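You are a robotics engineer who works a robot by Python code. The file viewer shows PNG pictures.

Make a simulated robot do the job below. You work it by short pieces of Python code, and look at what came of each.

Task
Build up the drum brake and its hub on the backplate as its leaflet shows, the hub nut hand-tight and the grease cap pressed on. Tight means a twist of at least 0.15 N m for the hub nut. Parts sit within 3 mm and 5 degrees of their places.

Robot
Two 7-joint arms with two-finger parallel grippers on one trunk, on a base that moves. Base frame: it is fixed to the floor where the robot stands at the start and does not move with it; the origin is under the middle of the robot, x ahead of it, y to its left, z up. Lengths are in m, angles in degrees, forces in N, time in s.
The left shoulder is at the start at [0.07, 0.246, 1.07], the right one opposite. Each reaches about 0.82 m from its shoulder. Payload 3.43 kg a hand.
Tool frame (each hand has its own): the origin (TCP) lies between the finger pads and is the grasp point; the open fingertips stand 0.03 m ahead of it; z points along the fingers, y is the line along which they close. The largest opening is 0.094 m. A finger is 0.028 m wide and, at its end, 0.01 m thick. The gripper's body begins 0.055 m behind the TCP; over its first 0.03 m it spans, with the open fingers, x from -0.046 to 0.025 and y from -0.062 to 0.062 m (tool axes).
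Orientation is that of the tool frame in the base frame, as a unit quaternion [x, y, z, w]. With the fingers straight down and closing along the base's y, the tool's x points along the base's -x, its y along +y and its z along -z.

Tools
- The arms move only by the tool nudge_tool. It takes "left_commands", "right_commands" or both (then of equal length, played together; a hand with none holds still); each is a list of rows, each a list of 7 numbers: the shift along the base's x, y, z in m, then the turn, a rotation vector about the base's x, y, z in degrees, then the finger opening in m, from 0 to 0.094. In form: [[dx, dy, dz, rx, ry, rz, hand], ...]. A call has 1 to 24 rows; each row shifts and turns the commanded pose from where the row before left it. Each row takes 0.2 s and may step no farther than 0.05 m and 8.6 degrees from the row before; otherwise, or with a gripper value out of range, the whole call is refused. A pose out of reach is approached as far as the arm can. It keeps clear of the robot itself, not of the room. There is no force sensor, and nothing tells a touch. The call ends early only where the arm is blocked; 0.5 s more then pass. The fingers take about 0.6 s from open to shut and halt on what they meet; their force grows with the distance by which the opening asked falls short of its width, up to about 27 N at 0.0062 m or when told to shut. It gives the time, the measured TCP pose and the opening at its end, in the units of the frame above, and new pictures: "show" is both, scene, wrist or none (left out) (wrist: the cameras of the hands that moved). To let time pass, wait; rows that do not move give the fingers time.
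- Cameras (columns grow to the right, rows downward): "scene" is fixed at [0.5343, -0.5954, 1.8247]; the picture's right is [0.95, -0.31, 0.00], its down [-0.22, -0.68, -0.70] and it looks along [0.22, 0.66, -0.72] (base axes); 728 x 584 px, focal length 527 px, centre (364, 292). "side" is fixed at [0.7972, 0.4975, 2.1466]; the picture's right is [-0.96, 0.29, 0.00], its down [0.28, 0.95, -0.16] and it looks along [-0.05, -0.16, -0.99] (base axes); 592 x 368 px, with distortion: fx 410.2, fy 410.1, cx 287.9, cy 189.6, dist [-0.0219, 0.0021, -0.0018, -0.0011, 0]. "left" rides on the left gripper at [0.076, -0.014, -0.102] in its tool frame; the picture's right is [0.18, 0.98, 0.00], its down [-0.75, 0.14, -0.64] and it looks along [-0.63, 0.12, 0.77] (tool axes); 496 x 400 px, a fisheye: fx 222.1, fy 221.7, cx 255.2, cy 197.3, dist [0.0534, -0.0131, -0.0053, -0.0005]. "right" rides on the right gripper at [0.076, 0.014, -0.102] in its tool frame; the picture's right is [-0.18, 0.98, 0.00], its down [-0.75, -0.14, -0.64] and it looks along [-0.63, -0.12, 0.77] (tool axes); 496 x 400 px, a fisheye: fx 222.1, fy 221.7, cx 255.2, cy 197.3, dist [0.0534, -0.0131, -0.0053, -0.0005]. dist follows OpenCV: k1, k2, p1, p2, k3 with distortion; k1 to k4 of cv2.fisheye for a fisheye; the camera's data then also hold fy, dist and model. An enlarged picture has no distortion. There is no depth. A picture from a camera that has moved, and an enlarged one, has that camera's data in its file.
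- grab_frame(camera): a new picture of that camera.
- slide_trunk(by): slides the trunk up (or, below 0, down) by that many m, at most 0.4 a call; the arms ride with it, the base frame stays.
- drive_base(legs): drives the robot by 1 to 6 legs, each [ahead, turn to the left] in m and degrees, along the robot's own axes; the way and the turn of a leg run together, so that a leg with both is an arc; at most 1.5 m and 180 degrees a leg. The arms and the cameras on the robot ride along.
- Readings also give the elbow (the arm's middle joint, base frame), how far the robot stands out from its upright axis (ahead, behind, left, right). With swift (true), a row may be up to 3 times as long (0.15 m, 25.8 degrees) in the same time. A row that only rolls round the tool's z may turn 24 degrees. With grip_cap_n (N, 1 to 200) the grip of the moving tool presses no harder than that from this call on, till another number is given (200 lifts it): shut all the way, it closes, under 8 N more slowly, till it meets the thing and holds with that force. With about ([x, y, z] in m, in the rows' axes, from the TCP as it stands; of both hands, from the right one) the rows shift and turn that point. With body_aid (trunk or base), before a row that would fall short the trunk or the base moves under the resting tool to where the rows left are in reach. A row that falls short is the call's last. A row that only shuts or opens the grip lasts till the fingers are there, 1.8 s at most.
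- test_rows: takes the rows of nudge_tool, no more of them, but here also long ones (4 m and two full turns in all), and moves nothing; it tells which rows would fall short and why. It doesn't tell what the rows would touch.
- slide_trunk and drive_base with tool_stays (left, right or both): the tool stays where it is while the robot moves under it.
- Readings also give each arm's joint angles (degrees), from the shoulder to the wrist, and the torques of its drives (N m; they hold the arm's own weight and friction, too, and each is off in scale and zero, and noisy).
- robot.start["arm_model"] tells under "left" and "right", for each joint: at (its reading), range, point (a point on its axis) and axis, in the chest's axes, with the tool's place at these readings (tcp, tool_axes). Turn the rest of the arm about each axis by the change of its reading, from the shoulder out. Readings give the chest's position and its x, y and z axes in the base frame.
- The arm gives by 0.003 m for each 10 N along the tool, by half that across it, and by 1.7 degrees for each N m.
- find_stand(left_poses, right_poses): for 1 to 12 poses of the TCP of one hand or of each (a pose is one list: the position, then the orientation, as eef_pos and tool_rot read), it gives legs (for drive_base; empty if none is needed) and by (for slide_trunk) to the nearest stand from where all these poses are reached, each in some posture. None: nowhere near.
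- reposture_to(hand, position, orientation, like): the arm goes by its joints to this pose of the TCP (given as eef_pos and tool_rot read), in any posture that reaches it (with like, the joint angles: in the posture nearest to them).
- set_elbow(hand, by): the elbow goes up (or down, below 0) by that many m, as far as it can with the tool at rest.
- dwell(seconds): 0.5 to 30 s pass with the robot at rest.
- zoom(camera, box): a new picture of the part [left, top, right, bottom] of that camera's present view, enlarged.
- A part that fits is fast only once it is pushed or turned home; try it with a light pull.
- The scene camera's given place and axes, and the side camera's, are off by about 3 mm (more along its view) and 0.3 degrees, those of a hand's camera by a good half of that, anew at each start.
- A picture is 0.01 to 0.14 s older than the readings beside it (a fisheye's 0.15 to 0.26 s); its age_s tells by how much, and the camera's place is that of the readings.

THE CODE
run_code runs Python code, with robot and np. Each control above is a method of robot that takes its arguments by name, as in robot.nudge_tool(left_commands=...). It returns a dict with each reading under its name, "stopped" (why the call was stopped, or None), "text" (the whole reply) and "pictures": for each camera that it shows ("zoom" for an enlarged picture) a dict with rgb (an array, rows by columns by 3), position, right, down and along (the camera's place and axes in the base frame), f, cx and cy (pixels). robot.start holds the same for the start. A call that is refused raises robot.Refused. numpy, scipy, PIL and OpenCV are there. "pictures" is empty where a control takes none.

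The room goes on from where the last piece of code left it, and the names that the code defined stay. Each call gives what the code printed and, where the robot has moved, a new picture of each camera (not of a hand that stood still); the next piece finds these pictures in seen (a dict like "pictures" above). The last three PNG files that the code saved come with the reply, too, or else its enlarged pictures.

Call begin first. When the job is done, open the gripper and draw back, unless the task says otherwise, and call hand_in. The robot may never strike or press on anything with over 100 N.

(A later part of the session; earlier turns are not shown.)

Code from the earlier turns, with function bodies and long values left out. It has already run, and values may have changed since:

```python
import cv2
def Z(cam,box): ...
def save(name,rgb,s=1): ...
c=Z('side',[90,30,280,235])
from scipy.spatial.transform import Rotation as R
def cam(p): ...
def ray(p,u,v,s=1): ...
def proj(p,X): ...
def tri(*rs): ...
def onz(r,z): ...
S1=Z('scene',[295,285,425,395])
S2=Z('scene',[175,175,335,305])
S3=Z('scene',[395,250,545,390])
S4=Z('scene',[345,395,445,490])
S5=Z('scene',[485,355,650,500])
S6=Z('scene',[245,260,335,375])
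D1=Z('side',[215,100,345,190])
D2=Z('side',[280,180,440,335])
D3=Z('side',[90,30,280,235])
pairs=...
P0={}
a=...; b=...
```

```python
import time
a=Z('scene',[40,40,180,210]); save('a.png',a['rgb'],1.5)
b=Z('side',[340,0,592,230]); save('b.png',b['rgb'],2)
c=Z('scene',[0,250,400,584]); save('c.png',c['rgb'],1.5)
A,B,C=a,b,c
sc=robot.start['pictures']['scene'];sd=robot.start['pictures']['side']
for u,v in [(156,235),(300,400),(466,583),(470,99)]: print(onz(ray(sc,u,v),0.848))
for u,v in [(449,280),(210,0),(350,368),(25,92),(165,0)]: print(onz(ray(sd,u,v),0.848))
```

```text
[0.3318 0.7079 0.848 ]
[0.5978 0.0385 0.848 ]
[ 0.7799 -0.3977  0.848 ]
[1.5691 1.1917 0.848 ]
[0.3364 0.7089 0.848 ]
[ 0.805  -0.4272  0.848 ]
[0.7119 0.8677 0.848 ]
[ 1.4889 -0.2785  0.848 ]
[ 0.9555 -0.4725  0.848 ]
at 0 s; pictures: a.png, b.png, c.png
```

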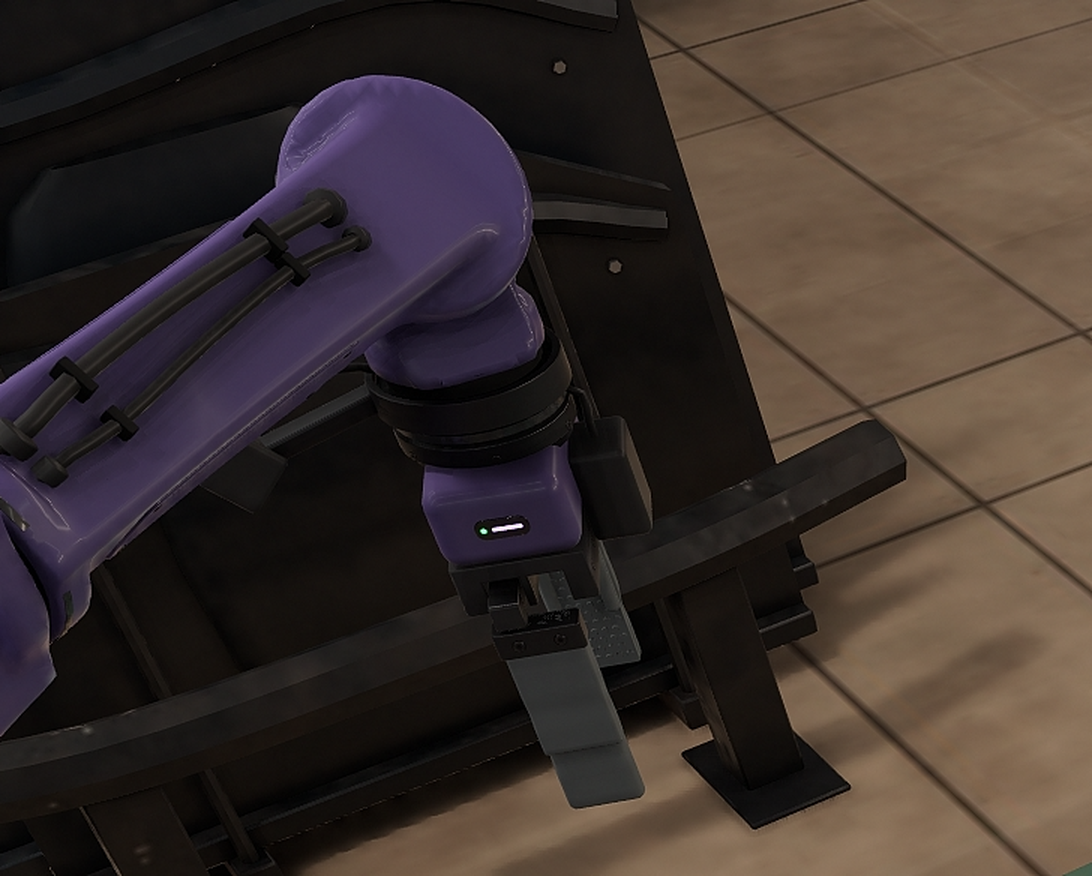

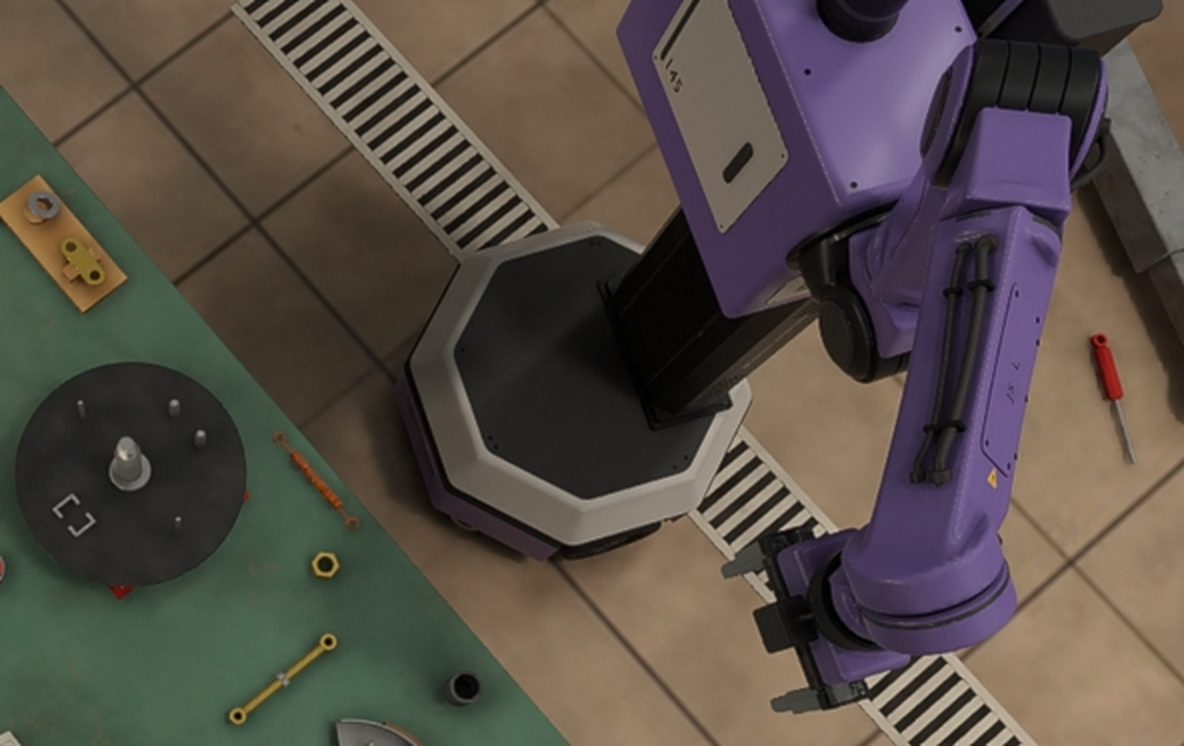

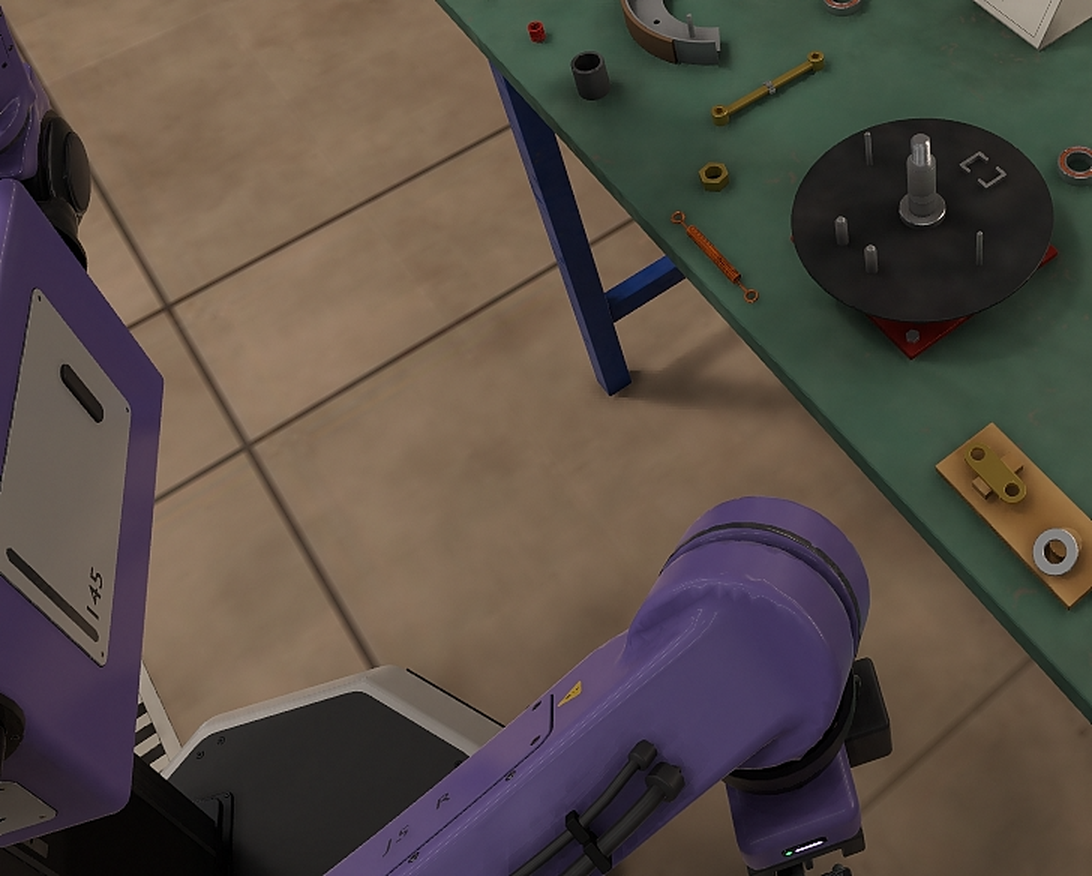

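```python
print('chest low left',tri(ray(C,163,378,1.5),ray(B,728,316,2)))
print('panel low left',tri(ray(C,128,406,1.5),ray(B,722,232,2)))
print('panel up left',tri(ray(C,37,290,1.5),ray(B,787,157,2)))
print('column foot',tri(ray(C,232,793,1.5),ray(B,598,283,2)))
print('tip',tri(ray(A,645,794,1.5),ray(B,722,565,2)))
print('leg',onz(ray(C,612,395,1.5),0))
th=np.degrees(np.arctan2(0.805-0.3364,0.7089+0.4272));print('bench',th)
d=P0['holdL top']-P0['holdR top'];print(np.degrees(np.arctan2(-d[0],d[1])))
TH=np.radians(22.6);U=np.array([np.cos(TH),np.sin(TH),0]);V=np.array([-np.sin(TH),np.cos(TH),0]);ZZ=np.array([0,0,1.])
O=np.array([0.7506,0.1477,0])
def uv(X): X=np.array(X,float)-O; return np.array([X@U,X@V,X[2]])
def W(u,v,z): return O+u*U+v*V+z*ZZ
for k,X in P0.items(): print(k,uv(X))
print('edge',uv([0.3364,0.7089,0]),uv([1.4889,-0.2785,0]),uv([0.9555,-0.4725,0]),'robot',uv([0,0,0]),'leg',uv(onz(ray(C,612,395,1.5),0)))
print('cyl',uv(tri(ray(S3,754,145,1.6),ray(D3,462,668,2))[0]))
print('leaflet',uv(onz(ray(sc,398,268),.848)),uv(onz(ray(sc,302,197),.848)),uv(tri(ray(sc,446,163),ray(sd,170,257))[0]))
save('a.png',np.zeros((8,8,3)))
```

```text
chest low left (array([0.1366, 0.1657, 0.9067]), [1.02, 1.02])
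panel low left (array([0.1412, 0.0996, 0.9645]), [2.7, 2.7])
panel up left (array([0.1419, 0.0982, 1.1042]), [2.02, 2.02])
column foot (array([ 0.0819, -0.0175,  0.5574]), [13.0, 13.0])
tip (array([0.3545, 0.4227, 1.1777]), [0.68, 0.68])
leg [0.3973 0.6704 0.    ]
bench 22.41436964321551
22.686000339762547
spindle top [-0.     -0.      0.9921]
anchorL top [-0.072   0.0201  0.9277]
anchorR top [-0.072  -0.02    0.9274]
holdL top [0.0002 0.0742 0.9394]
holdR top [ 0.0004 -0.074   0.9387]
seat c1 [0.0829 0.0185 0.9019]
seat c2 [0.0585 0.0182 0.9008]
seat c3 [ 0.0832 -0.0172  0.9028]
seat c4 [ 0.0587 -0.0175  0.9018]
red corner [ 0.0384 -0.1753  0.9917]
bearingA [ 0.1709 -0.024   0.86  ]
bearingB [0.1467 0.308  0.8616]
cup1 [-0.1296  0.5669  0.8572]
cup2 [0.1868 0.5268 0.8583]
red1 [-0.1241  0.4728  0.8642]
spacer [-0.1191  0.3689  0.8859]
strut1 [-0.048   0.2503  0.8629]
strut2 [0.0683 0.2506 0.863 ]
shoeB big [0.0271 0.4669 0.8672]
shoeB small [-0.0269  0.3955  0.8664]
shoeB longpin [-0.0108  0.3531  0.8954]
shoeB shortpin [-0.003   0.4448  0.8802]
hub c [0.0681 0.5861 0.9111]
stud1 [0.107  0.6183 0.9265]
stud2 [0.036  0.6256 0.9262]
stud3 [0.0287 0.5544 0.927 ]
stud4 [0.0994 0.5475 0.9272]
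shoeA big [0.2878 0.0094 0.8673]
shoeA small [ 0.3428 -0.0625  0.8667]
cap [ 0.1927 -0.1505  0.8807]
blue1 [ 0.3291 -0.2231  0.8511]
blue2 [ 0.238  -0.2629  0.8501]
red2 [ 0.1809 -0.2762  0.8634]
link1 [-0.1074 -0.1949  0.8666]
link2 [-0.1077 -0.2349  0.8661]
washer [-0.1152 -0.2912  0.8613]
drum c [ 0.1918 -0.4516  0.9287]
drum h1 [ 0.2274 -0.4158  0.9295]
drum h2 [ 0.1559 -0.4159  0.9294]
drum h3 [ 0.1567 -0.4869  0.9284]
drum h4 [ 0.228  -0.487   0.9286]
nut [-0.0962  0.1888  0.8605]
or1 [-0.1475  0.1726  0.8496]
or2 [-0.1474  0.0565  0.8499]
edge [-0.1667  0.6773  0.    ] [ 0.5178 -0.6772  0.    ] [-0.0492 -0.6513  0.    ] robot [-0.7497  0.1521  0.    ] leg [-0.1253  0.6183  0.    ]
cyl [ 0.429  -0.0737  0.8708]
leaflet [0.2615 0.1211 0.848 ] [0.2566 0.5527 0.848 ] [0.4047 0.1194 1.1152]
at 0 s; pictures: a.png
```

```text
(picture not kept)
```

```python
for b in [(580,497),(488,455),(453,352),(490,268)]:
    print(b,tri(ray(C,357,691,1.5),ray(B,*b,2)),tri(ray(C,213,722,1.5),ray(B,*b,2)))
print(tri(ray(C,232,793,1.5),ray(B,650,428,2)))
for z in (0.25,0.3,0.35): print(z,onz(ray(B,598,283,2),z),onz(ray(B,650,428,2),z),onz(ray(B,730,405,2),z))
from scipy.optimize import least_squares
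AM=robot.start['arm_model']
def fk(h,q,full=False):
    m=AM[h];Rm=np.eye(3);t=np.zeros(3);pts=[]
    for i in range(7):
        p=np.array(m['point'][i]);a=np.array(m['axis'][i]);a=a/np.linalg.norm(a)
        pts.append(Rm@p+t)
        Ri=R.from_rotvec(a*np.radians(q[i]-m['at'][i])).as_matrix()
        t=Rm@(p-Ri@p)+t;Rm=Rm@Ri
    T=Rm@np.array(m['tcp'])+t;Ro=Rm@np.array(m['tool_axes']).T
    return (T,Ro,np.array(pts)) if full else (T,Ro)
print(fk('left',[0]*7,True))
print(fk('right',[0]*7,True))
r=robot.grab_frame(camera='right');print(r.keys());print(r['text'])
a=Z('right',[150,80,496,260]); save('a.png',a['rgb'],2)
a=Z('left',[0,50,340,250]); save('b.png',a['rgb'],2)
```

```text
(580, 497) (array([0.0929, 0.1946, 0.2531]), [6.48, 6.48]) (array([0.0226, 0.1908, 0.2681]), [77.66, 77.66])
(488, 455) (array([0.1866, 0.12  , 0.3831]), [60.94, 60.94]) (array([0.1346, 0.1117, 0.4301]), [125.12, 125.12])
(453, 352) (array([0.2446, 0.021 , 0.5794]), [62.89, 62.89]) (array([0.1988, 0.0147, 0.6169]), [118.22, 118.22])
(490, 268) (array([ 0.2395, -0.0295,  0.6881]), [28.29, 28.29]) (array([ 0.1917, -0.0339,  0.706 ]), [79.31, 79.31])
(array([-0.0395,  0.1239,  0.2542]), [3.63, 3.63])
0.25 [-0.0395 -0.1166  0.25  ] [-0.0375  0.123   0.25  ] [-0.1651  0.1235  0.25  ]
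0.3 [-0.0175 -0.1004  0.3   ] [-0.0154  0.1329  0.3   ] [-0.1398  0.1334  0.3   ]
0.35 [ 0.0046 -0.0842  0.35  ] [0.0066 0.1428 0.35  ] [-0.1144  0.1432  0.35  ]
(array([ 0.0679,  0.2462, -0.8148]), array([[-1.    ,  0.    ,  0.0079],
       [ 0.    ,  1.    , -0.0001],
       [-0.0079, -0.0001, -1.    ]]), array([[ 0.0616,  0.1771, -0.0008],
       [ 0.0616,  0.2463, -0.0008],
       [ 0.0623,  0.2463, -0.0877],
       [ 0.0342,  0.2463, -0.2906],
       [ 0.0646,  0.2463, -0.3973],
       [ 0.0664,  0.2462, -0.6248],
       [ 0.0668,  0.2463, -0.6798]]))
(array([ 0.0681, -0.2464, -0.8146]), array([[-1.    , -0.0002,  0.0078],
       [-0.0002,  1.    , -0.0001],
       [-0.0078, -0.0001, -1.    ]]), array([[ 0.0616, -0.1771, -0.0008],
       [ 0.0616, -0.2463, -0.0008],
       [ 0.0623, -0.2463, -0.0877],
       [ 0.0343, -0.2463, -0.2905],
       [ 0.0648, -0.2463, -0.3972],
       [ 0.0667, -0.2463, -0.6246],
       [ 0.0671, -0.2464, -0.6797]]))
dict_keys(['stopped', 'text', 'taken', 'pictures'])
taken
at 0 s; pictures: a.png, b.png
```

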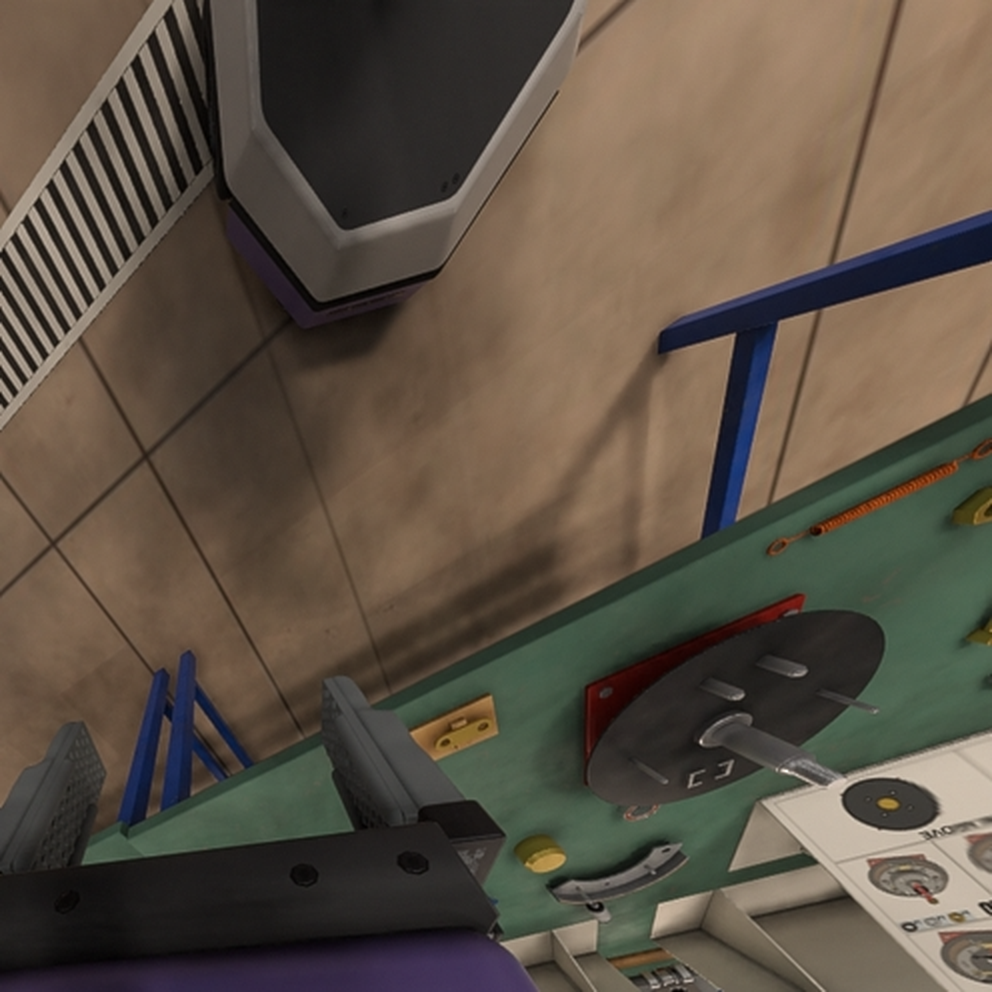

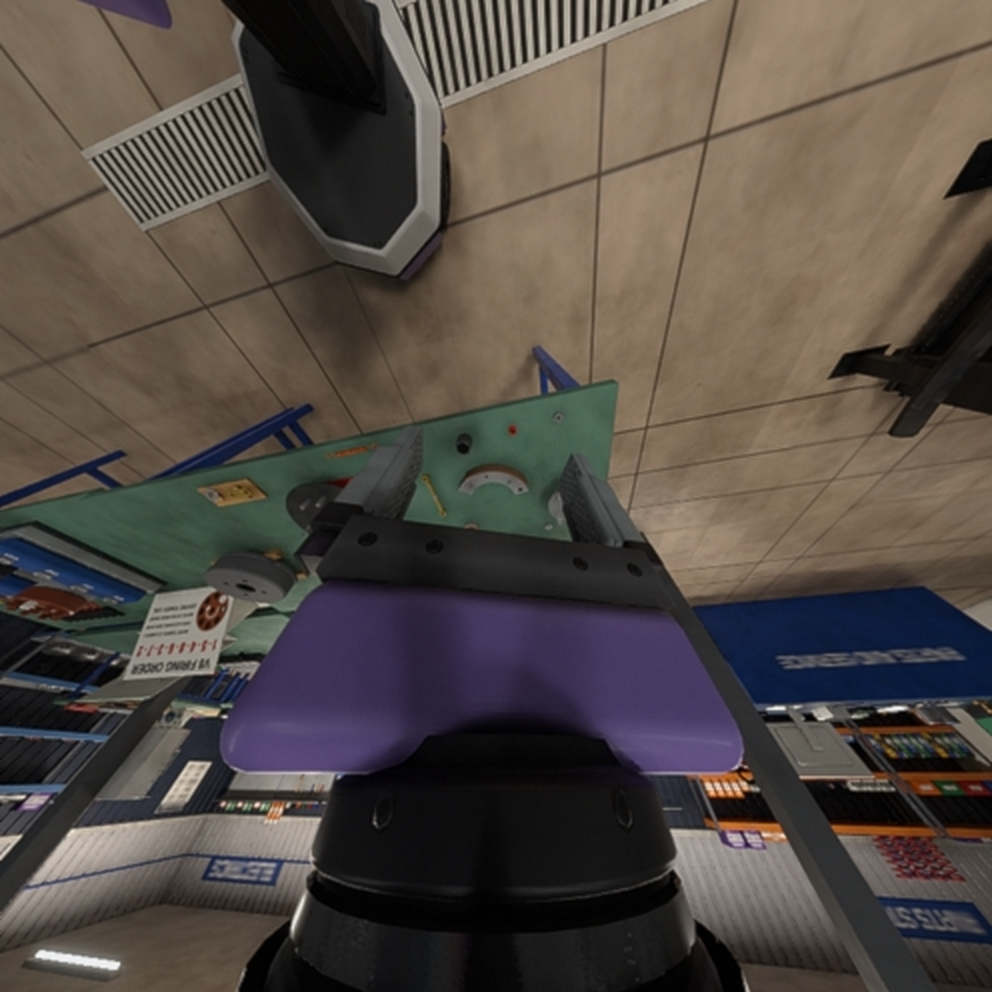

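```python
ST={}
def upd(r):
    global ST
    ST={k:v for k,v in r.items() if k not in('pictures',)}
    if r.get('stopped'): print('STOPPED:',r['stopped'])
    return r
r=upd(robot.slide_trunk(by=0.10));print(r['text'])
r=upd(robot.drive_base(legs=[[0.19,0],[0,22.7],[0.12,0]]));print(r['text'])
print(uv([*ST['robot x, y, heading'][:2],0]))
```

```text
clock: 1.9
left_eef_pos: [0.3379, 0.4776, 1.3041]
left_tool_rot: [0.001, 1.0, 0.0, -0.002]
left_grip_width: 0.0942
left_joint angles: [170.8, -12.5, -56.8, 92.2, 52.3, -113.7, -18.3]
left_joint torques: [7.45, -3.59, -2.42, -7.44, 0.09, -0.1, -0.02]
left_elbow: [0.1302, 0.208, 1.4476]
right_eef_pos: [0.53, -0.3627, 1.2324]
right_tool_rot: [0.0, 1.0, 0.0, -0.001]
right_grip_width: 0.094
right_joint angles: [144.2, 47.9, 51.8, 75.4, 73.3, 130.7, 152.0]
right_joint torques: [15.17, -5.35, 6.55, -3.26, -0.3, 0.17, -0.14]
right_elbow: [0.2086, -0.4455, 1.3278]
trunk travel left (down, up): [-0.75, 0.09]
robot x, y, heading: [0.0031, 0.0002, -0.1]
stands out: [0.587, 0.272, 0.54, 0.521]
chest position: [0.0094, -0.0005, 1.1686]
chest axes: [[1.0, 0.0, -0.0083], [0.0, 1.0, 0.0001], [0.0083, -0.0001, 1.0]]
clock: 6.2
left_eef_pos: [0.426, 0.6128, 1.3054]
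left_tool_rot: [-0.194, 0.981, 0.0, 0.0]
left_grip_width: 0.0942
left_joint angles: [169.7, -11.9, -56.2, 91.0, 52.6, -113.7, -17.4]
left_joint torques: [7.51, -4.08, -2.39, -6.89, 0.05, 0.12, -0.13]
left_elbow: [0.3454, 0.2908, 1.4517]
right_eef_pos: [0.9239, -0.0922, 1.2328]
right_tool_rot: [-0.194, 0.981, 0.001, 0.001]
right_grip_width: 0.094
right_joint angles: [142.8, 46.8, 51.8, 73.4, 73.7, 130.4, 151.3]
right_joint torques: [14.19, -4.75, 7.01, -3.5, -0.34, -0.11, -0.08]
right_elbow: [0.6646, -0.2829, 1.3288]
trunk travel left (down, up): [-0.748, 0.092]
robot x, y, heading: [0.297, 0.0452, 22.1]
stands out: [0.583, 0.272, 0.54, 0.517]
chest position: [0.298, 0.0443, 1.1682]
chest axes: [[0.9249, 0.3802, 0.001], [-0.3802, 0.9249, -0.0001], [-0.0009, -0.0003, 1.0]]
[-0.4582  0.0797  0.    ]
at 6 s; pictures: scene, right, left, side
```

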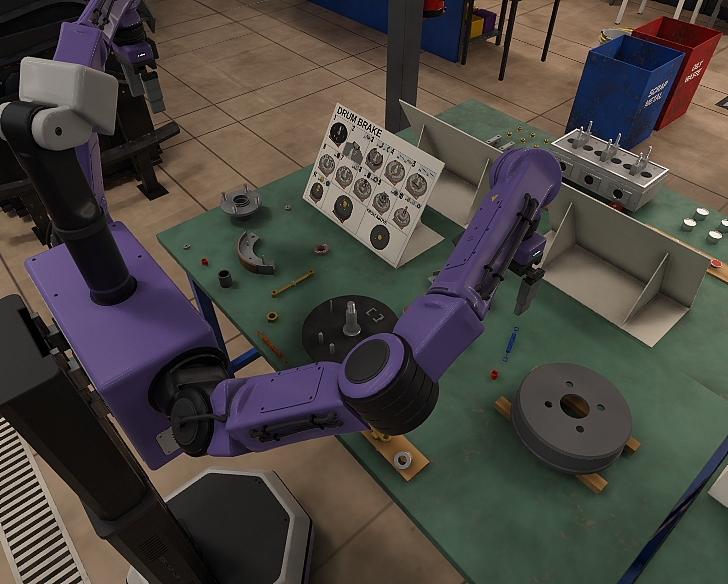

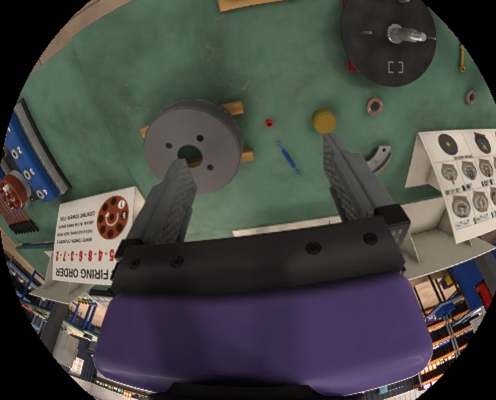

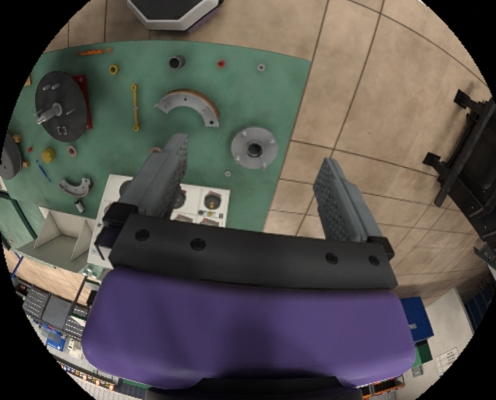

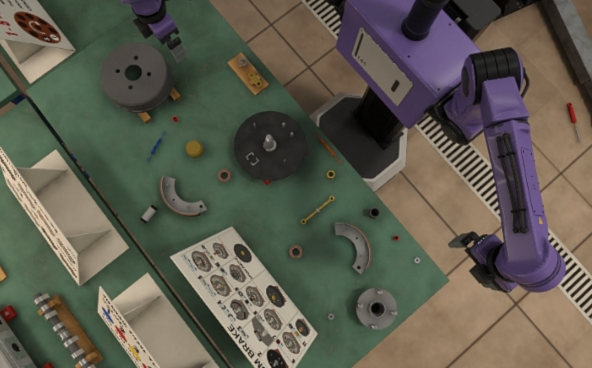

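```python
RD=np.array([[-1,0,0],[0,1,0],[0,0,-1.]])
def RT(yaw=0,pitch=0,roll=0):
    # yaw about z relative to plate axes; pitch>0 leans the fingertips forward (away from camera side)
    return R.from_euler('z',np.degrees(TH)+yaw,degrees=True).as_matrix()@R.from_euler('y',-pitch,degrees=True).as_matrix()@R.from_euler('x',roll,degrees=True).as_matrix()@RD
def pos(h): return np.array(ST[h+'_eef_pos'],float)
def rot(h): return R.from_quat(ST[h+'_tool_rot']).as_matrix()
G={'left':0.094,'right':0.094}
def ypr(Rm):
    M=R.from_euler('z',-TH).as_matrix()@Rm@RD
    e=R.from_matrix(M).as_euler('ZYX',degrees=True);return np.array([e[0],-e[1],e[2]])
def st(h):
    print(h,'uvz',uv(pos(h)),'ypr',ypr(rot(h)).round(2),'w',ST[h+'_grip_width'],'q',ST[h+'_joint angles'],'tq',ST[h+'_joint torques'],'chestz',ST['chest position'][2])
def mkrows(dp,rv,g,step=0.04,astep=7.5,n=None):
    n=n or max(1,int(np.ceil(max(np.linalg.norm(dp)/step,np.linalg.norm(rv)/astep))))
    return [[*map(float,np.array(dp)/n),*map(float,np.array(rv)/n),float(g)]]*n
def send(h,rows,**k):
    for i in range(0,len(rows),24):
        r=upd(robot.nudge_tool(**{h+'_commands':rows[i:i+24]},**k))
        if r.get('stopped'): print(r['text'][:400]);return False
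    return True
def delta(h,P,Rm):
    dp=np.array(P)-pos(h) if P is not None else np.zeros(3)
    rv=R.from_matrix(Rm@rot(h).T).as_rotvec(degrees=True) if Rm is not None else np.zeros(3)
    return dp,rv
def go(h,P,Rm=None,g=None,step=0.04,astep=7.5,fix=0,**k):
    if g is not None: G[h]=g
    dp,rv=delta(h,P,Rm)
    ok=send(h,mkrows(dp,rv,G[h],step,astep),**k)
    for i in range(fix):
        if not ok: break
        dp,rv=delta(h,P,Rm)
        if np.linalg.norm(dp)<0.0003 and np.linalg.norm(rv)<0.2: break
        ok=send(h,mkrows(dp,rv,G[h],step,astep),**k)
    return ok
def test(h,P,Rm):
    dp,rv=delta(h,P,Rm)
    r=robot.test_rows(**{h+'_commands':[[*map(float,dp),*map(float,rv),G[h]]]});print(r['text'])
test('right',W(0,0,1.10),RT(0))
test('left',W(0,0.2,1.15),RT(0))
go('right',W(0.0,0,1.12),RT(0));st('right')
print(ST['text'])
```

```text
right hand would fall short: row 1 (row 1: joint 6, 7 at its end (1 is at the shoulder); short by 0.048 m and 0.0 degrees; another posture of the arm reaches the last pose; with body_aid the robot looks for a place from which the rows are in reach)
left hand would fall short: row 1 (row 1: the arm would meet the robot's body; short by 0.345 m and 0.0 degrees; another posture of the arm reaches the last pose; with body_aid the robot looks for a place from which the rows are in reach)
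right uvz [ 0.0134 -0.0452  1.1364] ypr [ 0.13  0.04 -0.36] w 0.094 q [87.3, 32.9, 119.1, 100.1, 19.3, 162.9, 173.6] tq [15.64, 0.62, 7.89, 0.95, -0.16, -0.08, -0.1] chestz 1.1688
clock: 8.3
left_eef_pos: [0.4274, 0.6146, 1.3035]
left_tool_rot: [-0.194, 0.981, 0.0, 0.0]
left_grip_width: 0.0942
left_joint angles: [169.7, -11.9, -56.2, 91.0, 52.6, -113.7, -17.4]
left_joint torques: [7.17, -3.62, -2.33, -7.21, 0.05, -0.02, -0.02]
left_elbow: [0.3454, 0.2908, 1.4517]
right_eef_pos: [0.7804, 0.1111, 1.1364]
right_tool_rot: [-0.197, 0.98, -0.003, 0.001]
right_grip_width: 0.094
right_joint angles: [87.3, 32.9, 119.1, 100.1, 19.3, 162.9, 173.6]
right_joint torques: [15.64, 0.62, 7.89, 0.95, -0.16, -0.08, -0.1]
right_elbow: [0.7468, -0.1836, 1.1695]
right hand out of reach, approached as far as the arm can: row 7 (row 7: joint 6, 7 at its end (1 is at the shoulder); short by 0.011 m and 0.0 degrees)
right joints allow a turn about the tool's z of: [0.0, -360.0]
trunk travel left (down, up): [-0.748, 0.092]
robot x, y, heading: [0.297, 0.0452, 22.1]
stands out: [0.515, 0.272, 0.54, 0.458]
chest position: [0.2993, 0.0442, 1.1688]
chest axes: [[0.925, 0.3801, 0.0001], [-0.3801, 0.925, 0.0], [-0.0001, 0.0, 1.0]]
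at 8 s; pictures: scene, right, side
```

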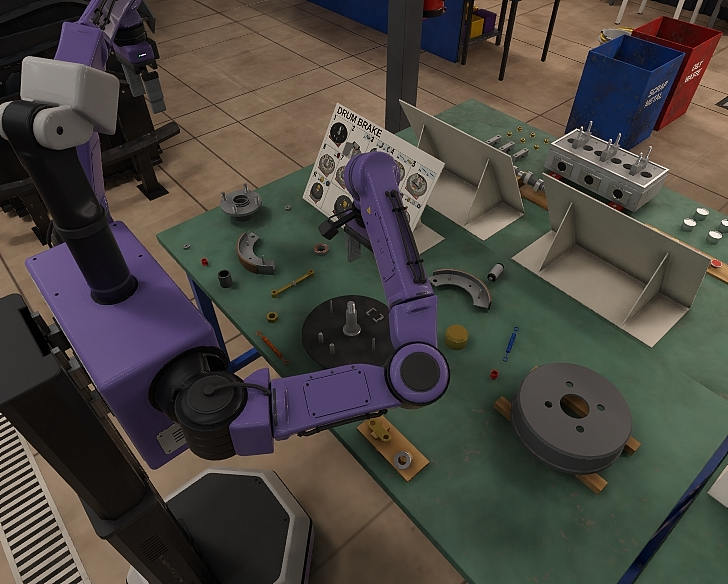

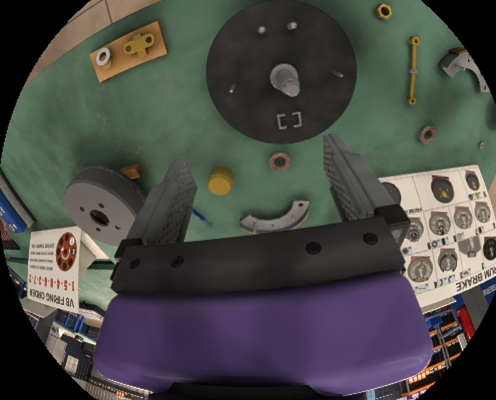

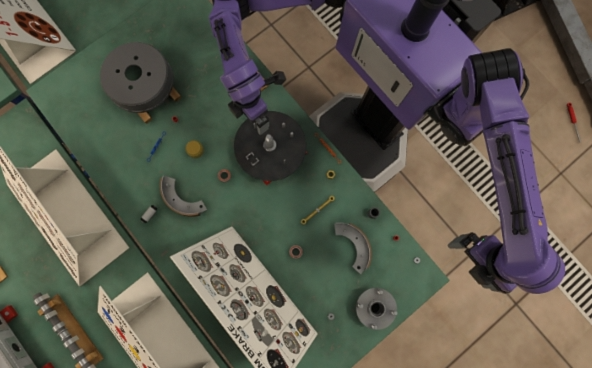

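```python
def chest(): return np.array(ST['chest position'],float),np.array(ST['chest axes'],float).T
def chest_at(u,v,hd=0,z=1.168): return W(u,v,z),R.from_euler('z',np.degrees(TH)+hd,degrees=True).as_matrix()
LIM=np.array(AM['left']['range'],float)
_P={h:np.array(AM[h]['point']) for h in AM};_A={h:np.array(AM[h]['axis'])/np.linalg.norm(AM[h]['axis'],axis=1)[:,None] for h in AM}
def rod(a,t):
    K=np.array([[0,-a[2],a[1]],[a[2],0,-a[0]],[-a[1],a[0],0]]);return np.eye(3)+np.sin(t)*K+(1-np.cos(t))*K@K
def fkj(h,q):
    m=AM[h];Rm=np.eye(3);t=np.zeros(3);pts=[];ax=[]
    for i in range(7):
        p=_P[h][i];a=_A[h][i];pts.append(Rm@p+t);ax.append(Rm@a)
        Ri=rod(a,np.radians(q[i]-m['at'][i]));t=Rm@(p-Ri@p)+t;Rm=Rm@Ri
    T=Rm@np.array(m['tcp'])+t;Ro=Rm@np.array(m['tool_axes']).T
    pts=np.array(pts);ax=np.array(ax)
    J=np.r_[np.cross(ax,T-pts).T,ax.T]
    return T,Ro,pts,J
def ik(h,P,Rm,q0,ch=None,it=60):
    c,Cm=ch or chest();p=Cm.T@(P-c);Rr=Cm.T@Rm;q=np.array(q0,float)
    for i in range(it):
        T,Ro,pts,J=fkj(h,q);e=np.r_[p-T,R.from_matrix(Rr@Ro.T).as_rotvec()]
        if np.linalg.norm(e)<3e-4: 
            q=(q+180)%360-180
            return q,c+Cm@pts[3]
        dq=J.T@np.linalg.solve(J@J.T+1e-4*np.eye(6),e);dq*=min(1,0.5/np.abs(dq).max());q+=np.degrees(dq)
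    return None,None
def margin(q): return np.min(np.minimum(q-LIM[:,0],LIM[:,1]-q))
def sols(h,P,Rm,ch=None,n=80,mm=0):
    out=[];rg=np.random.default_rng(0)
    for i in range(n):
        q,e=ik(h,P,Rm,rg.uniform(LIM[:,0],LIM[:,1]),ch)
        if q is not None and margin(q)>mm: out.append((q,e))
    return sorted(out,key=lambda s:(np.sign(s[0][5]),s[1][2]))
def show(h,P,Rm,ch=None,n=80,mm=5):
    for q,e in sols(h,P,Rm,ch,n,mm): print(q.round(0),'m',round(margin(q)),'elbow',uv(e).round(2))
print('right');show('right',W(0,0,0.95),RT(0))
print('left');show('left',W(0,0,0.95),RT(0))
```

```text
right
[  64.   30.  114.  104.  -61. -133.  116.] m 31 elbow [-0.15 -0.29  1.06]
[  65.   30.  113.  104.  -61. -131.  115.] m 33 elbow [-0.15 -0.29  1.07]
[  78.   33.   98.  104.  -61. -115.  108.] m 40 elbow [-0.14 -0.3   1.12]
[ 97.  32.  77. 104. -57. -96.  99.] m 40 elbow [-0.14 -0.3   1.2 ]
[114.  26.  58. 104. -50. -78.  90.] m 40 elbow [-0.14 -0.28  1.27]
[131.  12.  38. 104. -33. -58.  72.] m 35 elbow [-0.17 -0.21  1.34]
[137.   3.  30. 104. -19. -51.  60.] m 26 elbow [-0.18 -0.17  1.37]
[144. -10.  21. 104.   4. -45.  40.] m 13 elbow [-0.21 -0.11  1.38]
[146. -16.  18. 104.  16. -45.  32.] m 7 elbow [-0.22 -0.08  1.38]
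[  60.   28.  118.  104.   15.  138. -166.] m 6 elbow [-0.16 -0.28  1.05]
[  72.   32.  105.  104.   34.  123. -153.] m 19 elbow [-0.15 -0.3   1.1 ]
[  73.   32.  104.  104.   36.  121. -152.] m 20 elbow [-0.15 -0.3   1.1 ]
[  76.   33.  100.  104.   40.  118. -150.] m 22 elbow [-0.14 -0.3   1.11]
[  89.   33.   86.  104.   56.  104. -142.] m 30 elbow [-0.14 -0.3   1.17]
[  92.   33.   83.  104.   59.  101. -141.] m 31 elbow [-0.14 -0.3   1.18]
[  98.   32.   76.  104.   66.   95. -138.] m 34 elbow [-0.14 -0.3   1.2 ]
[ 100.   32.   74.  104.   68.   93. -138.] m 34 elbow [-0.14 -0.3   1.21]
[ 103.   31.   71.  104.   72.   90. -137.] m 35 elbow [-0.14 -0.29  1.22]
[ 109.   29.   64.  104.   80.   83. -135.] m 37 elbow [-0.14 -0.29  1.25]
[ 117.   25.   55.  104.   89.   75. -134.] m 38 elbow [-0.15 -0.27  1.28]
left
[  59.   -2.  120.   82.  -69. -146.  127.] m 18 elbow [-0.14  0.29  1.03]
[  71.    3.  106.   82.  -66. -127.  120.] m 26 elbow [-0.12  0.31  1.08]
[  74.    4.  103.   82.  -65. -123.  118.] m 27 elbow [-0.11  0.31  1.1 ]
[  76.    4.  100.   82.  -64. -120.  117.] m 27 elbow [-0.11  0.32  1.11]
[  80.    5.   96.   82.  -62. -115.  115.] m 28 elbow [-0.11  0.32  1.12]
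[  90.    5.   86.   82.  -57. -103.  110.] m 28 elbow [-0.1   0.32  1.17]
[103.   2.  71.  82. -48. -88. 101.] m 25 elbow [-0.11  0.31  1.23]
[106.   1.  68.  82. -45. -85.  99.] m 24 elbow [-0.11  0.3   1.24]
[120.  -7.  51.  82. -29. -69.  85.] m 16 elbow [-0.14  0.26  1.3 ]
[124. -11.  47.  82. -22. -66.  80.] m 12 elbow [-0.15  0.25  1.31]
[127. -14.  42.  82. -14. -62.  75.] m 9 elbow [-0.16  0.23  1.32]
[  67.    2.  111.   82.   15.  133. -156.] m 16 elbow [-0.12  0.3   1.07]
[  80.    5.   97.   82.   41.  116. -142.] m 28 elbow [-0.11  0.32  1.12]
[  87.    5.   89.   82.   53.  107. -137.] m 28 elbow [-0.1   0.32  1.15]
[  90.    5.   85.   82.   59.  102. -135.] m 28 elbow [-0.1   0.32  1.17]
[  95.    4.   80.   82.   67.   97. -133.] m 27 elbow [-0.1   0.32  1.19]
[  97.    4.   77.   82.   70.   95. -132.] m 27 elbow [-0.1   0.31  1.2 ]
[ 104.    2.   70.   82.   82.   87. -130.] m 25 elbow [-0.11  0.3   1.23]
[ 109.   -0.   63.   82.   92.   81. -130.] m 23 elbow [-0.12  0.29  1.25]
[ 110.   -1.   63.   82.   93.   80. -130.] m 22 elbow [-0.12  0.29  1.26]
[ 123.  -10.   47.   82.  121.   66. -135.] m 13 elbow [-0.15  0.25  1.31]
at 8 s; pictures: none, as the robot has not moved
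```

```python
def quat(Rm): return [float(x) for x in R.from_matrix(Rm).as_quat()]
def repo(h,P,Rm,like):
    q,e=ik(h,P,Rm,like);print('plan',q.round(0),uv(e).round(2))
    r=upd(robot.reposture_to(hand=h,position=[float(x) for x in P],orientation=quat(Rm),like=[float(x) for x in q]));st(h);return r
QN=[110,30,65,100,-50,-95,95]
r=repo('right',W(0.02,-0.2,1.12),RT(0),[125,35,55,95,-50,-100,90])
r=repo('left',W(0.0,0.3,1.12),RT(0),[125,35,55,95,-50,-100,90])
print(r['text'])
```

```text
plan [ 135.   55.   57.  102.  -29. -111.   76.] [-0.25 -0.39  1.29]
right uvz [ 0.0205 -0.1999  1.1211] ypr [-0.11 -0.11  0.02] w 0.094 q [136.4, 56.2, 56.8, 103.7, -28.4, -111.8, 76.8] tq [13.95, -3.59, 7.76, -3.25, -0.18, -0.03, -0.07] chestz 1.1689
plan [ 136.   51.   59.  107.  -28. -108.   83.] [-0.24  0.53  1.3 ]
left uvz [0.0015 0.2998 1.12  ] ypr [-0.23 -0.    0.  ] w 0.0942 q [137.2, 52.0, 58.1, 109.2, -27.7, -107.5, 83.4] tq [12.38, -3.62, 6.89, -3.51, 0.0, 0.09, -0.1] chestz 1.1684
clock: 17.5
left_eef_pos: [0.6368, 0.4251, 1.12]
left_tool_rot: [-0.194, 0.981, 0.0, 0.0]
left_grip_width: 0.0942
left_joint angles: [137.2, 52.0, 58.1, 109.2, -27.7, -107.5, 83.4]
left_joint torques: [12.38, -3.62, 6.89, -3.51, 0.0, 0.09, -0.1]
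left_elbow: [0.3246, 0.5521, 1.3039]
right_eef_pos: [0.8467, -0.029, 1.1209]
right_tool_rot: [-0.194, 0.981, 0.0, -0.002]
right_grip_width: 0.094
right_joint angles: [136.3, 56.2, 56.8, 103.8, -28.5, -111.7, 76.8]
right_joint torques: [13.28, -3.7, 7.58, -2.65, -0.25, -0.03, -0.18]
right_elbow: [0.6697, -0.313, 1.2901]
trunk travel left (down, up): [-0.748, 0.092]
robot x, y, heading: [0.297, 0.0452, 22.1]
stands out: [0.532, 0.272, 0.536, 0.551]
chest position: [0.2989, 0.0438, 1.1684]
chest axes: [[0.9249, 0.3802, -0.0003], [-0.3802, 0.9249, 0.0002], [0.0004, 0.0, 1.0]]
at 18 s; pictures: scene, right, left, side
```

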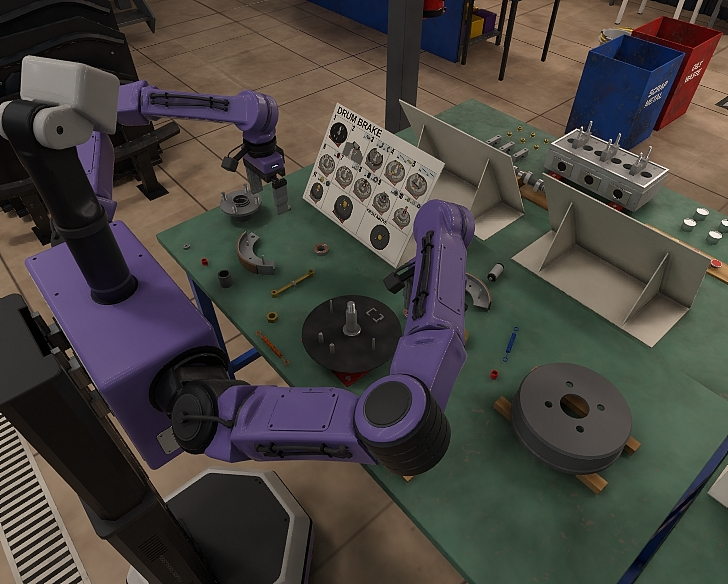

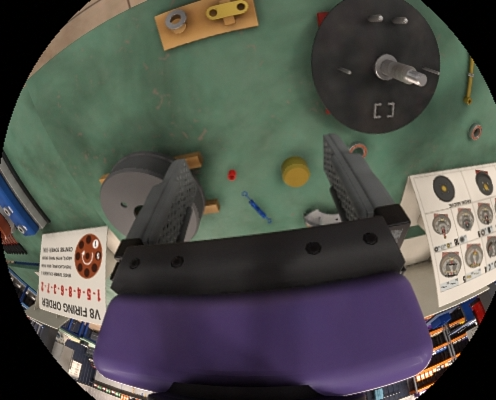

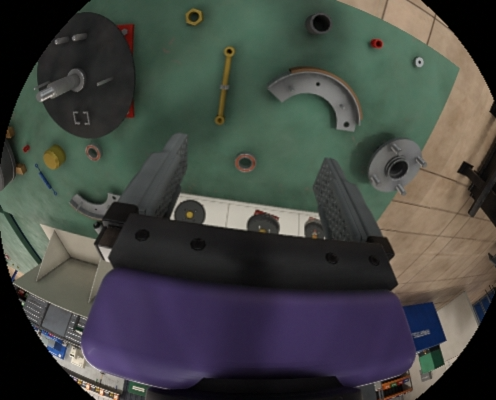

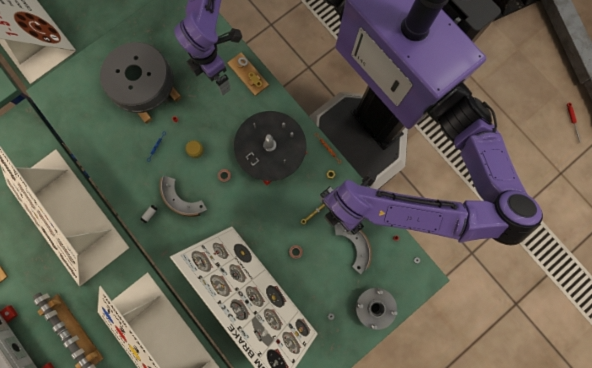

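```python
def grab(c): return robot.grab_frame(camera=c)['pictures'][c]
FIX={'scene':robot.start['pictures']['scene'],'side':robot.start['pictures']['side']}
def meta(p): return {k:v for k,v in p.items() if k!='rgb'}
go('right',W(0.0,0,1.06),RT(0));st('right')
p=grab('right');print(meta(p))
print(proj(p,[P0['spindle top'],P0['anchorL top']]))
a=Z('right',[200,0,360,160]);print(meta(a),a['rgb'].shape)
def draw(p,pts=(),curves=(),s=2,col=(0,255,255)):
    im=cv2.resize(np.ascontiguousarray(p['rgb']).astype(np.uint8),None,fx=s,fy=s,interpolation=cv2.INTER_CUBIC)
    for X in pts:
        u,v=(proj(p,X)[0]+0.5)*s-0.5
        if abs(u)<1e4 and abs(v)<1e4: cv2.drawMarker(im,(int(round(u)),int(round(v))),col,cv2.MARKER_CROSS,9,1)
    for Cc in curves:
        q=(proj(p,Cc)+0.5)*s-0.5
        cv2.polylines(im,[np.round(q*16).astype(np.int32)],False,col,1,cv2.LINE_AA,4)
    return im
save('a.png',draw(a,[P0[k] for k in list(P0)[:9]]))
o,M=cam(p);print(rot('right').T@(o-pos('right')),M@rot('right'))
```

```text
right uvz [-0.0002  0.0016  1.0582] ypr [ 0.25  0.29 -0.29] w 0.094 q [126.0, 28.4, 63.3, 104.6, -34.4, -90.8, 91.5] tq [14.1, 1.82, 7.66, -3.3, -0.36, 0.06, -0.16] chestz 1.1681
{'position': array([0.6734, 0.1323, 1.1613]), 'right': array([-0.2117,  0.9774, -0.0031]), 'down': array([0.7454, 0.1635, 0.6464]), 'along': array([ 0.6323,  0.1345, -0.763 ]), 'f': 222.1, 'cx': 255.2, 'cy': 197.3, 'fy': 221.7, 'dist': array([ 0.0534, -0.0131, -0.0053, -0.0005]), 'model': 'fisheye', 'age_s': 0.2}
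[[254.2593 137.7824]
 [261.7087  42.288 ]]
{'position': array([0.6734, 0.1323, 1.1613]), 'right': array([-0.2117,  0.9774, -0.0031]), 'down': array([0.7454, 0.1635, 0.6464]), 'along': array([ 0.6323,  0.1345, -0.763 ]), 'f': 438.8, 'cx': 170.2, 'cy': 570.6, 'age_s': 0.2} (496, 496, 3)
[ 0.0764  0.0137 -0.1036] [[-0.1844  0.9829 -0.001 ]
 [-0.7537 -0.142  -0.6419]
 [-0.631  -0.1176  0.7668]]
at 19 s; pictures: scene, right, side, a.png
```

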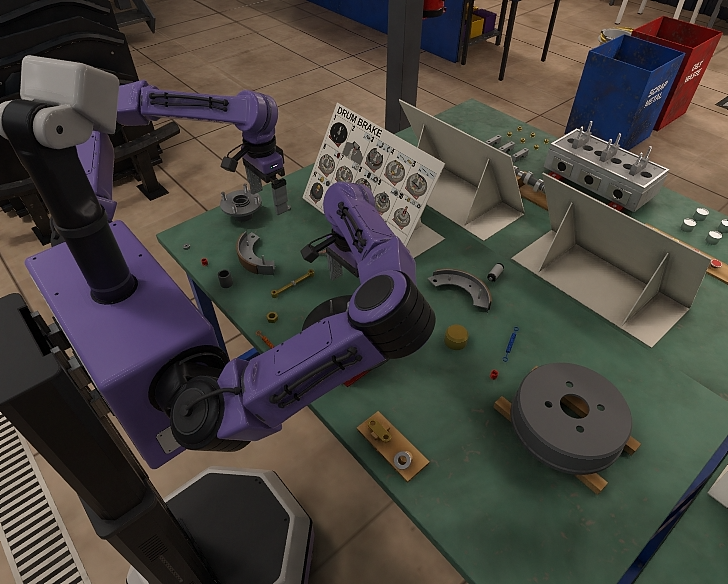

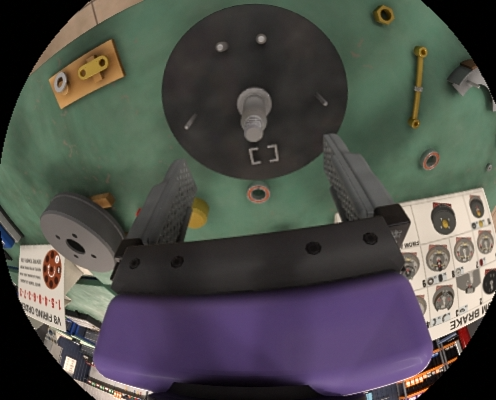

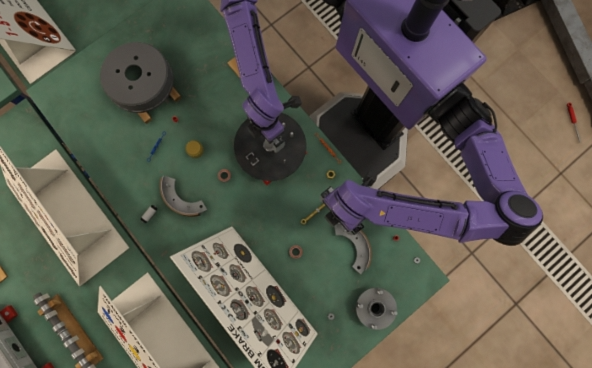

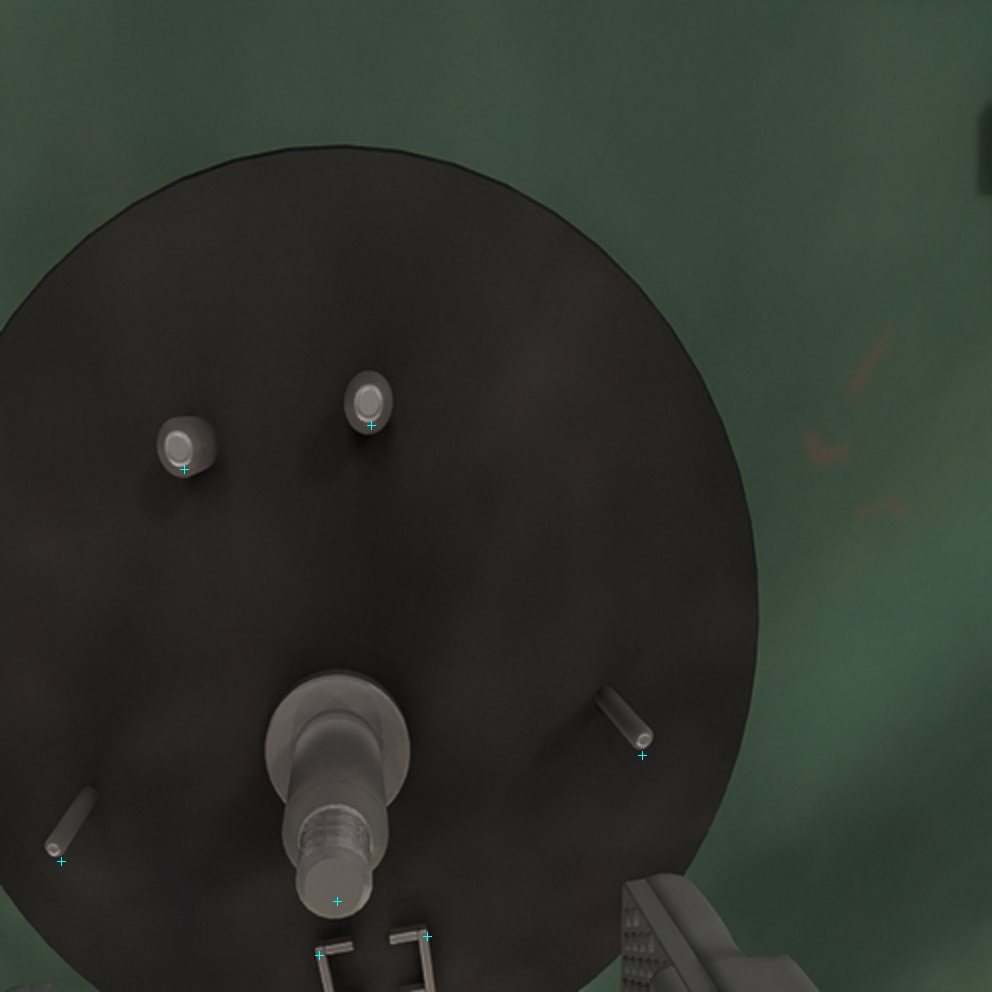

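```python
def look(c,X,half=None,p=None,mag=6):
    p=p or (FIX[c] if c in FIX else grab(c))
    u,v=proj(p,X)[0];H,Wd=p['rgb'].shape[:2]
    if c in FIX: hw,hh=Wd/2/mag,H/2/mag
    else: hw=hh=248/mag
    if not(0<u<Wd and 0<v<H): return None
    u=np.clip(u,hw,Wd-hw);v=np.clip(v,hh,H-hh)
    z=Z(c,[u-hw,v-hh,u+hw,v+hh]);z['cam']=c;return z
def ortho(p,X,half,res=0.0001,ax=None):
    # picture up = +u, picture right = -v
    ex,ey=ax if ax is not None else (-V,-U)
    n=int(round(half/res));g=np.arange(-n,n+1)*res
    gx,gy=np.meshgrid(g,g);Q=np.array(X)+gx[...,None]*ex+gy[...,None]*ey
    q=proj(p,Q.reshape(-1,3)).reshape(2*n+1,2*n+1,2).astype(np.float32)
    return cv2.remap(np.ascontiguousarray(p['rgb']).astype(np.uint8),q[...,0],q[...,1],cv2.INTER_CUBIC)
FE=['spindle top','anchorL top','anchorR top','holdL top','holdR top','bearingA']
CAL=[]
def collect(h):
    p=grab(h);d={'h':h,'st':dict(ST),'p':meta(p),'z':{}}
    for k in FE:
        z=look(h,P0[k],p=p)
        if z is not None: d['z'][k]=z
    CAL.append(d)
t=time.time()
collect('right')
for (u,v,z,y,pi,ro) in [(0.04,0,1.04,0,0,0),(0.06,-0.03,1.04,40,0,0),(0.02,-0.03,1.06,80,0,0),(0.04,0.02,1.04,-40,0,0),(-0.03,0,1.05,0,20,0),(0.03,-0.05,1.06,0,0,20),(0.05,0.03,1.06,20,-10,-15),(-0.04,-0.05,1.04,30,15,0),(0.03,0.0,1.12,0,0,0)]:
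    go('right',W(u,v,z),RT(y,pi,ro));upd(robot.dwell(seconds=0.5));st('right');collect('right')
print(time.time()-t)
rows=[np.hstack([ortho(d['z'][k],P0[k],0.022 if k=='bearingA' else 0.011,0.0003 if k=='bearingA' else 0.00015) if k in d['z'] else np.zeros((147,147,3),np.uint8) for d in CAL]) for k in FE]
save('a.png',np.vstack(rows))
```

```text
right uvz [ 0.0403 -0.0025  1.0411] ypr [-0.23  0.07  0.34] w 0.094 q [121.2, 26.1, 62.8, 96.0, -35.9, -90.7, 86.6] tq [17.01, 1.49, 7.48, -3.4, -0.19, 0.01, -0.12] chestz 1.1687
right uvz [ 0.0598 -0.0294  1.0397] ypr [40.07  0.02  0.26] w 0.094 q [113.6, 31.0, 70.4, 93.3, -39.7, -99.0, 47.4] tq [17.38, 0.21, 8.14, -2.43, -0.3, 0.07, -0.12] chestz 1.1688
right uvz [ 0.0204 -0.0298  1.0604] ypr [80.15 -0.34 -0.13] w 0.094 q [111.6, 36.2, 78.3, 102.4, -39.2, -106.5, 17.5] tq [16.26, -0.09, 8.11, -2.1, -0.22, 0.02, -0.06] chestz 1.169
right uvz [0.0391 0.0197 1.0401] ypr [-40.21  -0.08  -0.24] w 0.094 q [128.1, 17.9, 54.1, 93.9, -29.2, -82.8, 121.1] tq [16.25, 2.29, 6.7, -3.95, -0.28, 0.02, -0.11] chestz 1.1685
right uvz [-0.0319  0.0002  1.0516] ypr [-0.01 20.25  0.19] w 0.094 q [137.0, 31.0, 57.9, 125.3, -59.2, -74.4, 106.0] tq [11.86, 0.93, 6.17, -3.89, -0.58, -0.05, -0.02] chestz 1.1674
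right uvz [ 0.0311 -0.0502  1.0602] ypr [ 0.02 -0.11 19.98] w 0.094 q [122.5, 46.2, 62.7, 105.2, -33.8, -78.9, 70.6] tq [15.27, -1.54, 8.11, -1.9, -0.06, 0.27, -0.17] chestz 1.1669
right uvz [0.0483 0.0302 1.0586] ypr [ 20.19  -9.97 -14.93] w 0.094 q [122.6, 6.0, 59.0, 78.1, -20.9, -111.5, 72.8] tq [17.19, 4.01, 6.39, -4.33, -0.34, -0.19, -0.11] chestz 1.1671
right uvz [-0.0393 -0.05    1.0402] ypr [30.08 14.95 -0.1 ] w 0.094 q [126.6, 50.6, 63.4, 128.8, -58.2, -80.0, 66.5] tq [12.11, -1.78, 7.46, -2.42, -0.37, 0.06, -0.17] chestz 1.1686
right uvz [0.0308 0.0012 1.1204] ypr [-0.12 -0.04 -0.22] w 0.094 q [131.0, 24.1, 62.6, 92.9, -23.0, -98.8, 87.2] tq [15.88, 2.31, 6.59, -3.98, -0.29, 0.03, -0.16] chestz 1.1689
76.16706228256226
at 40 s; pictures: scene, right, side, a.png
```

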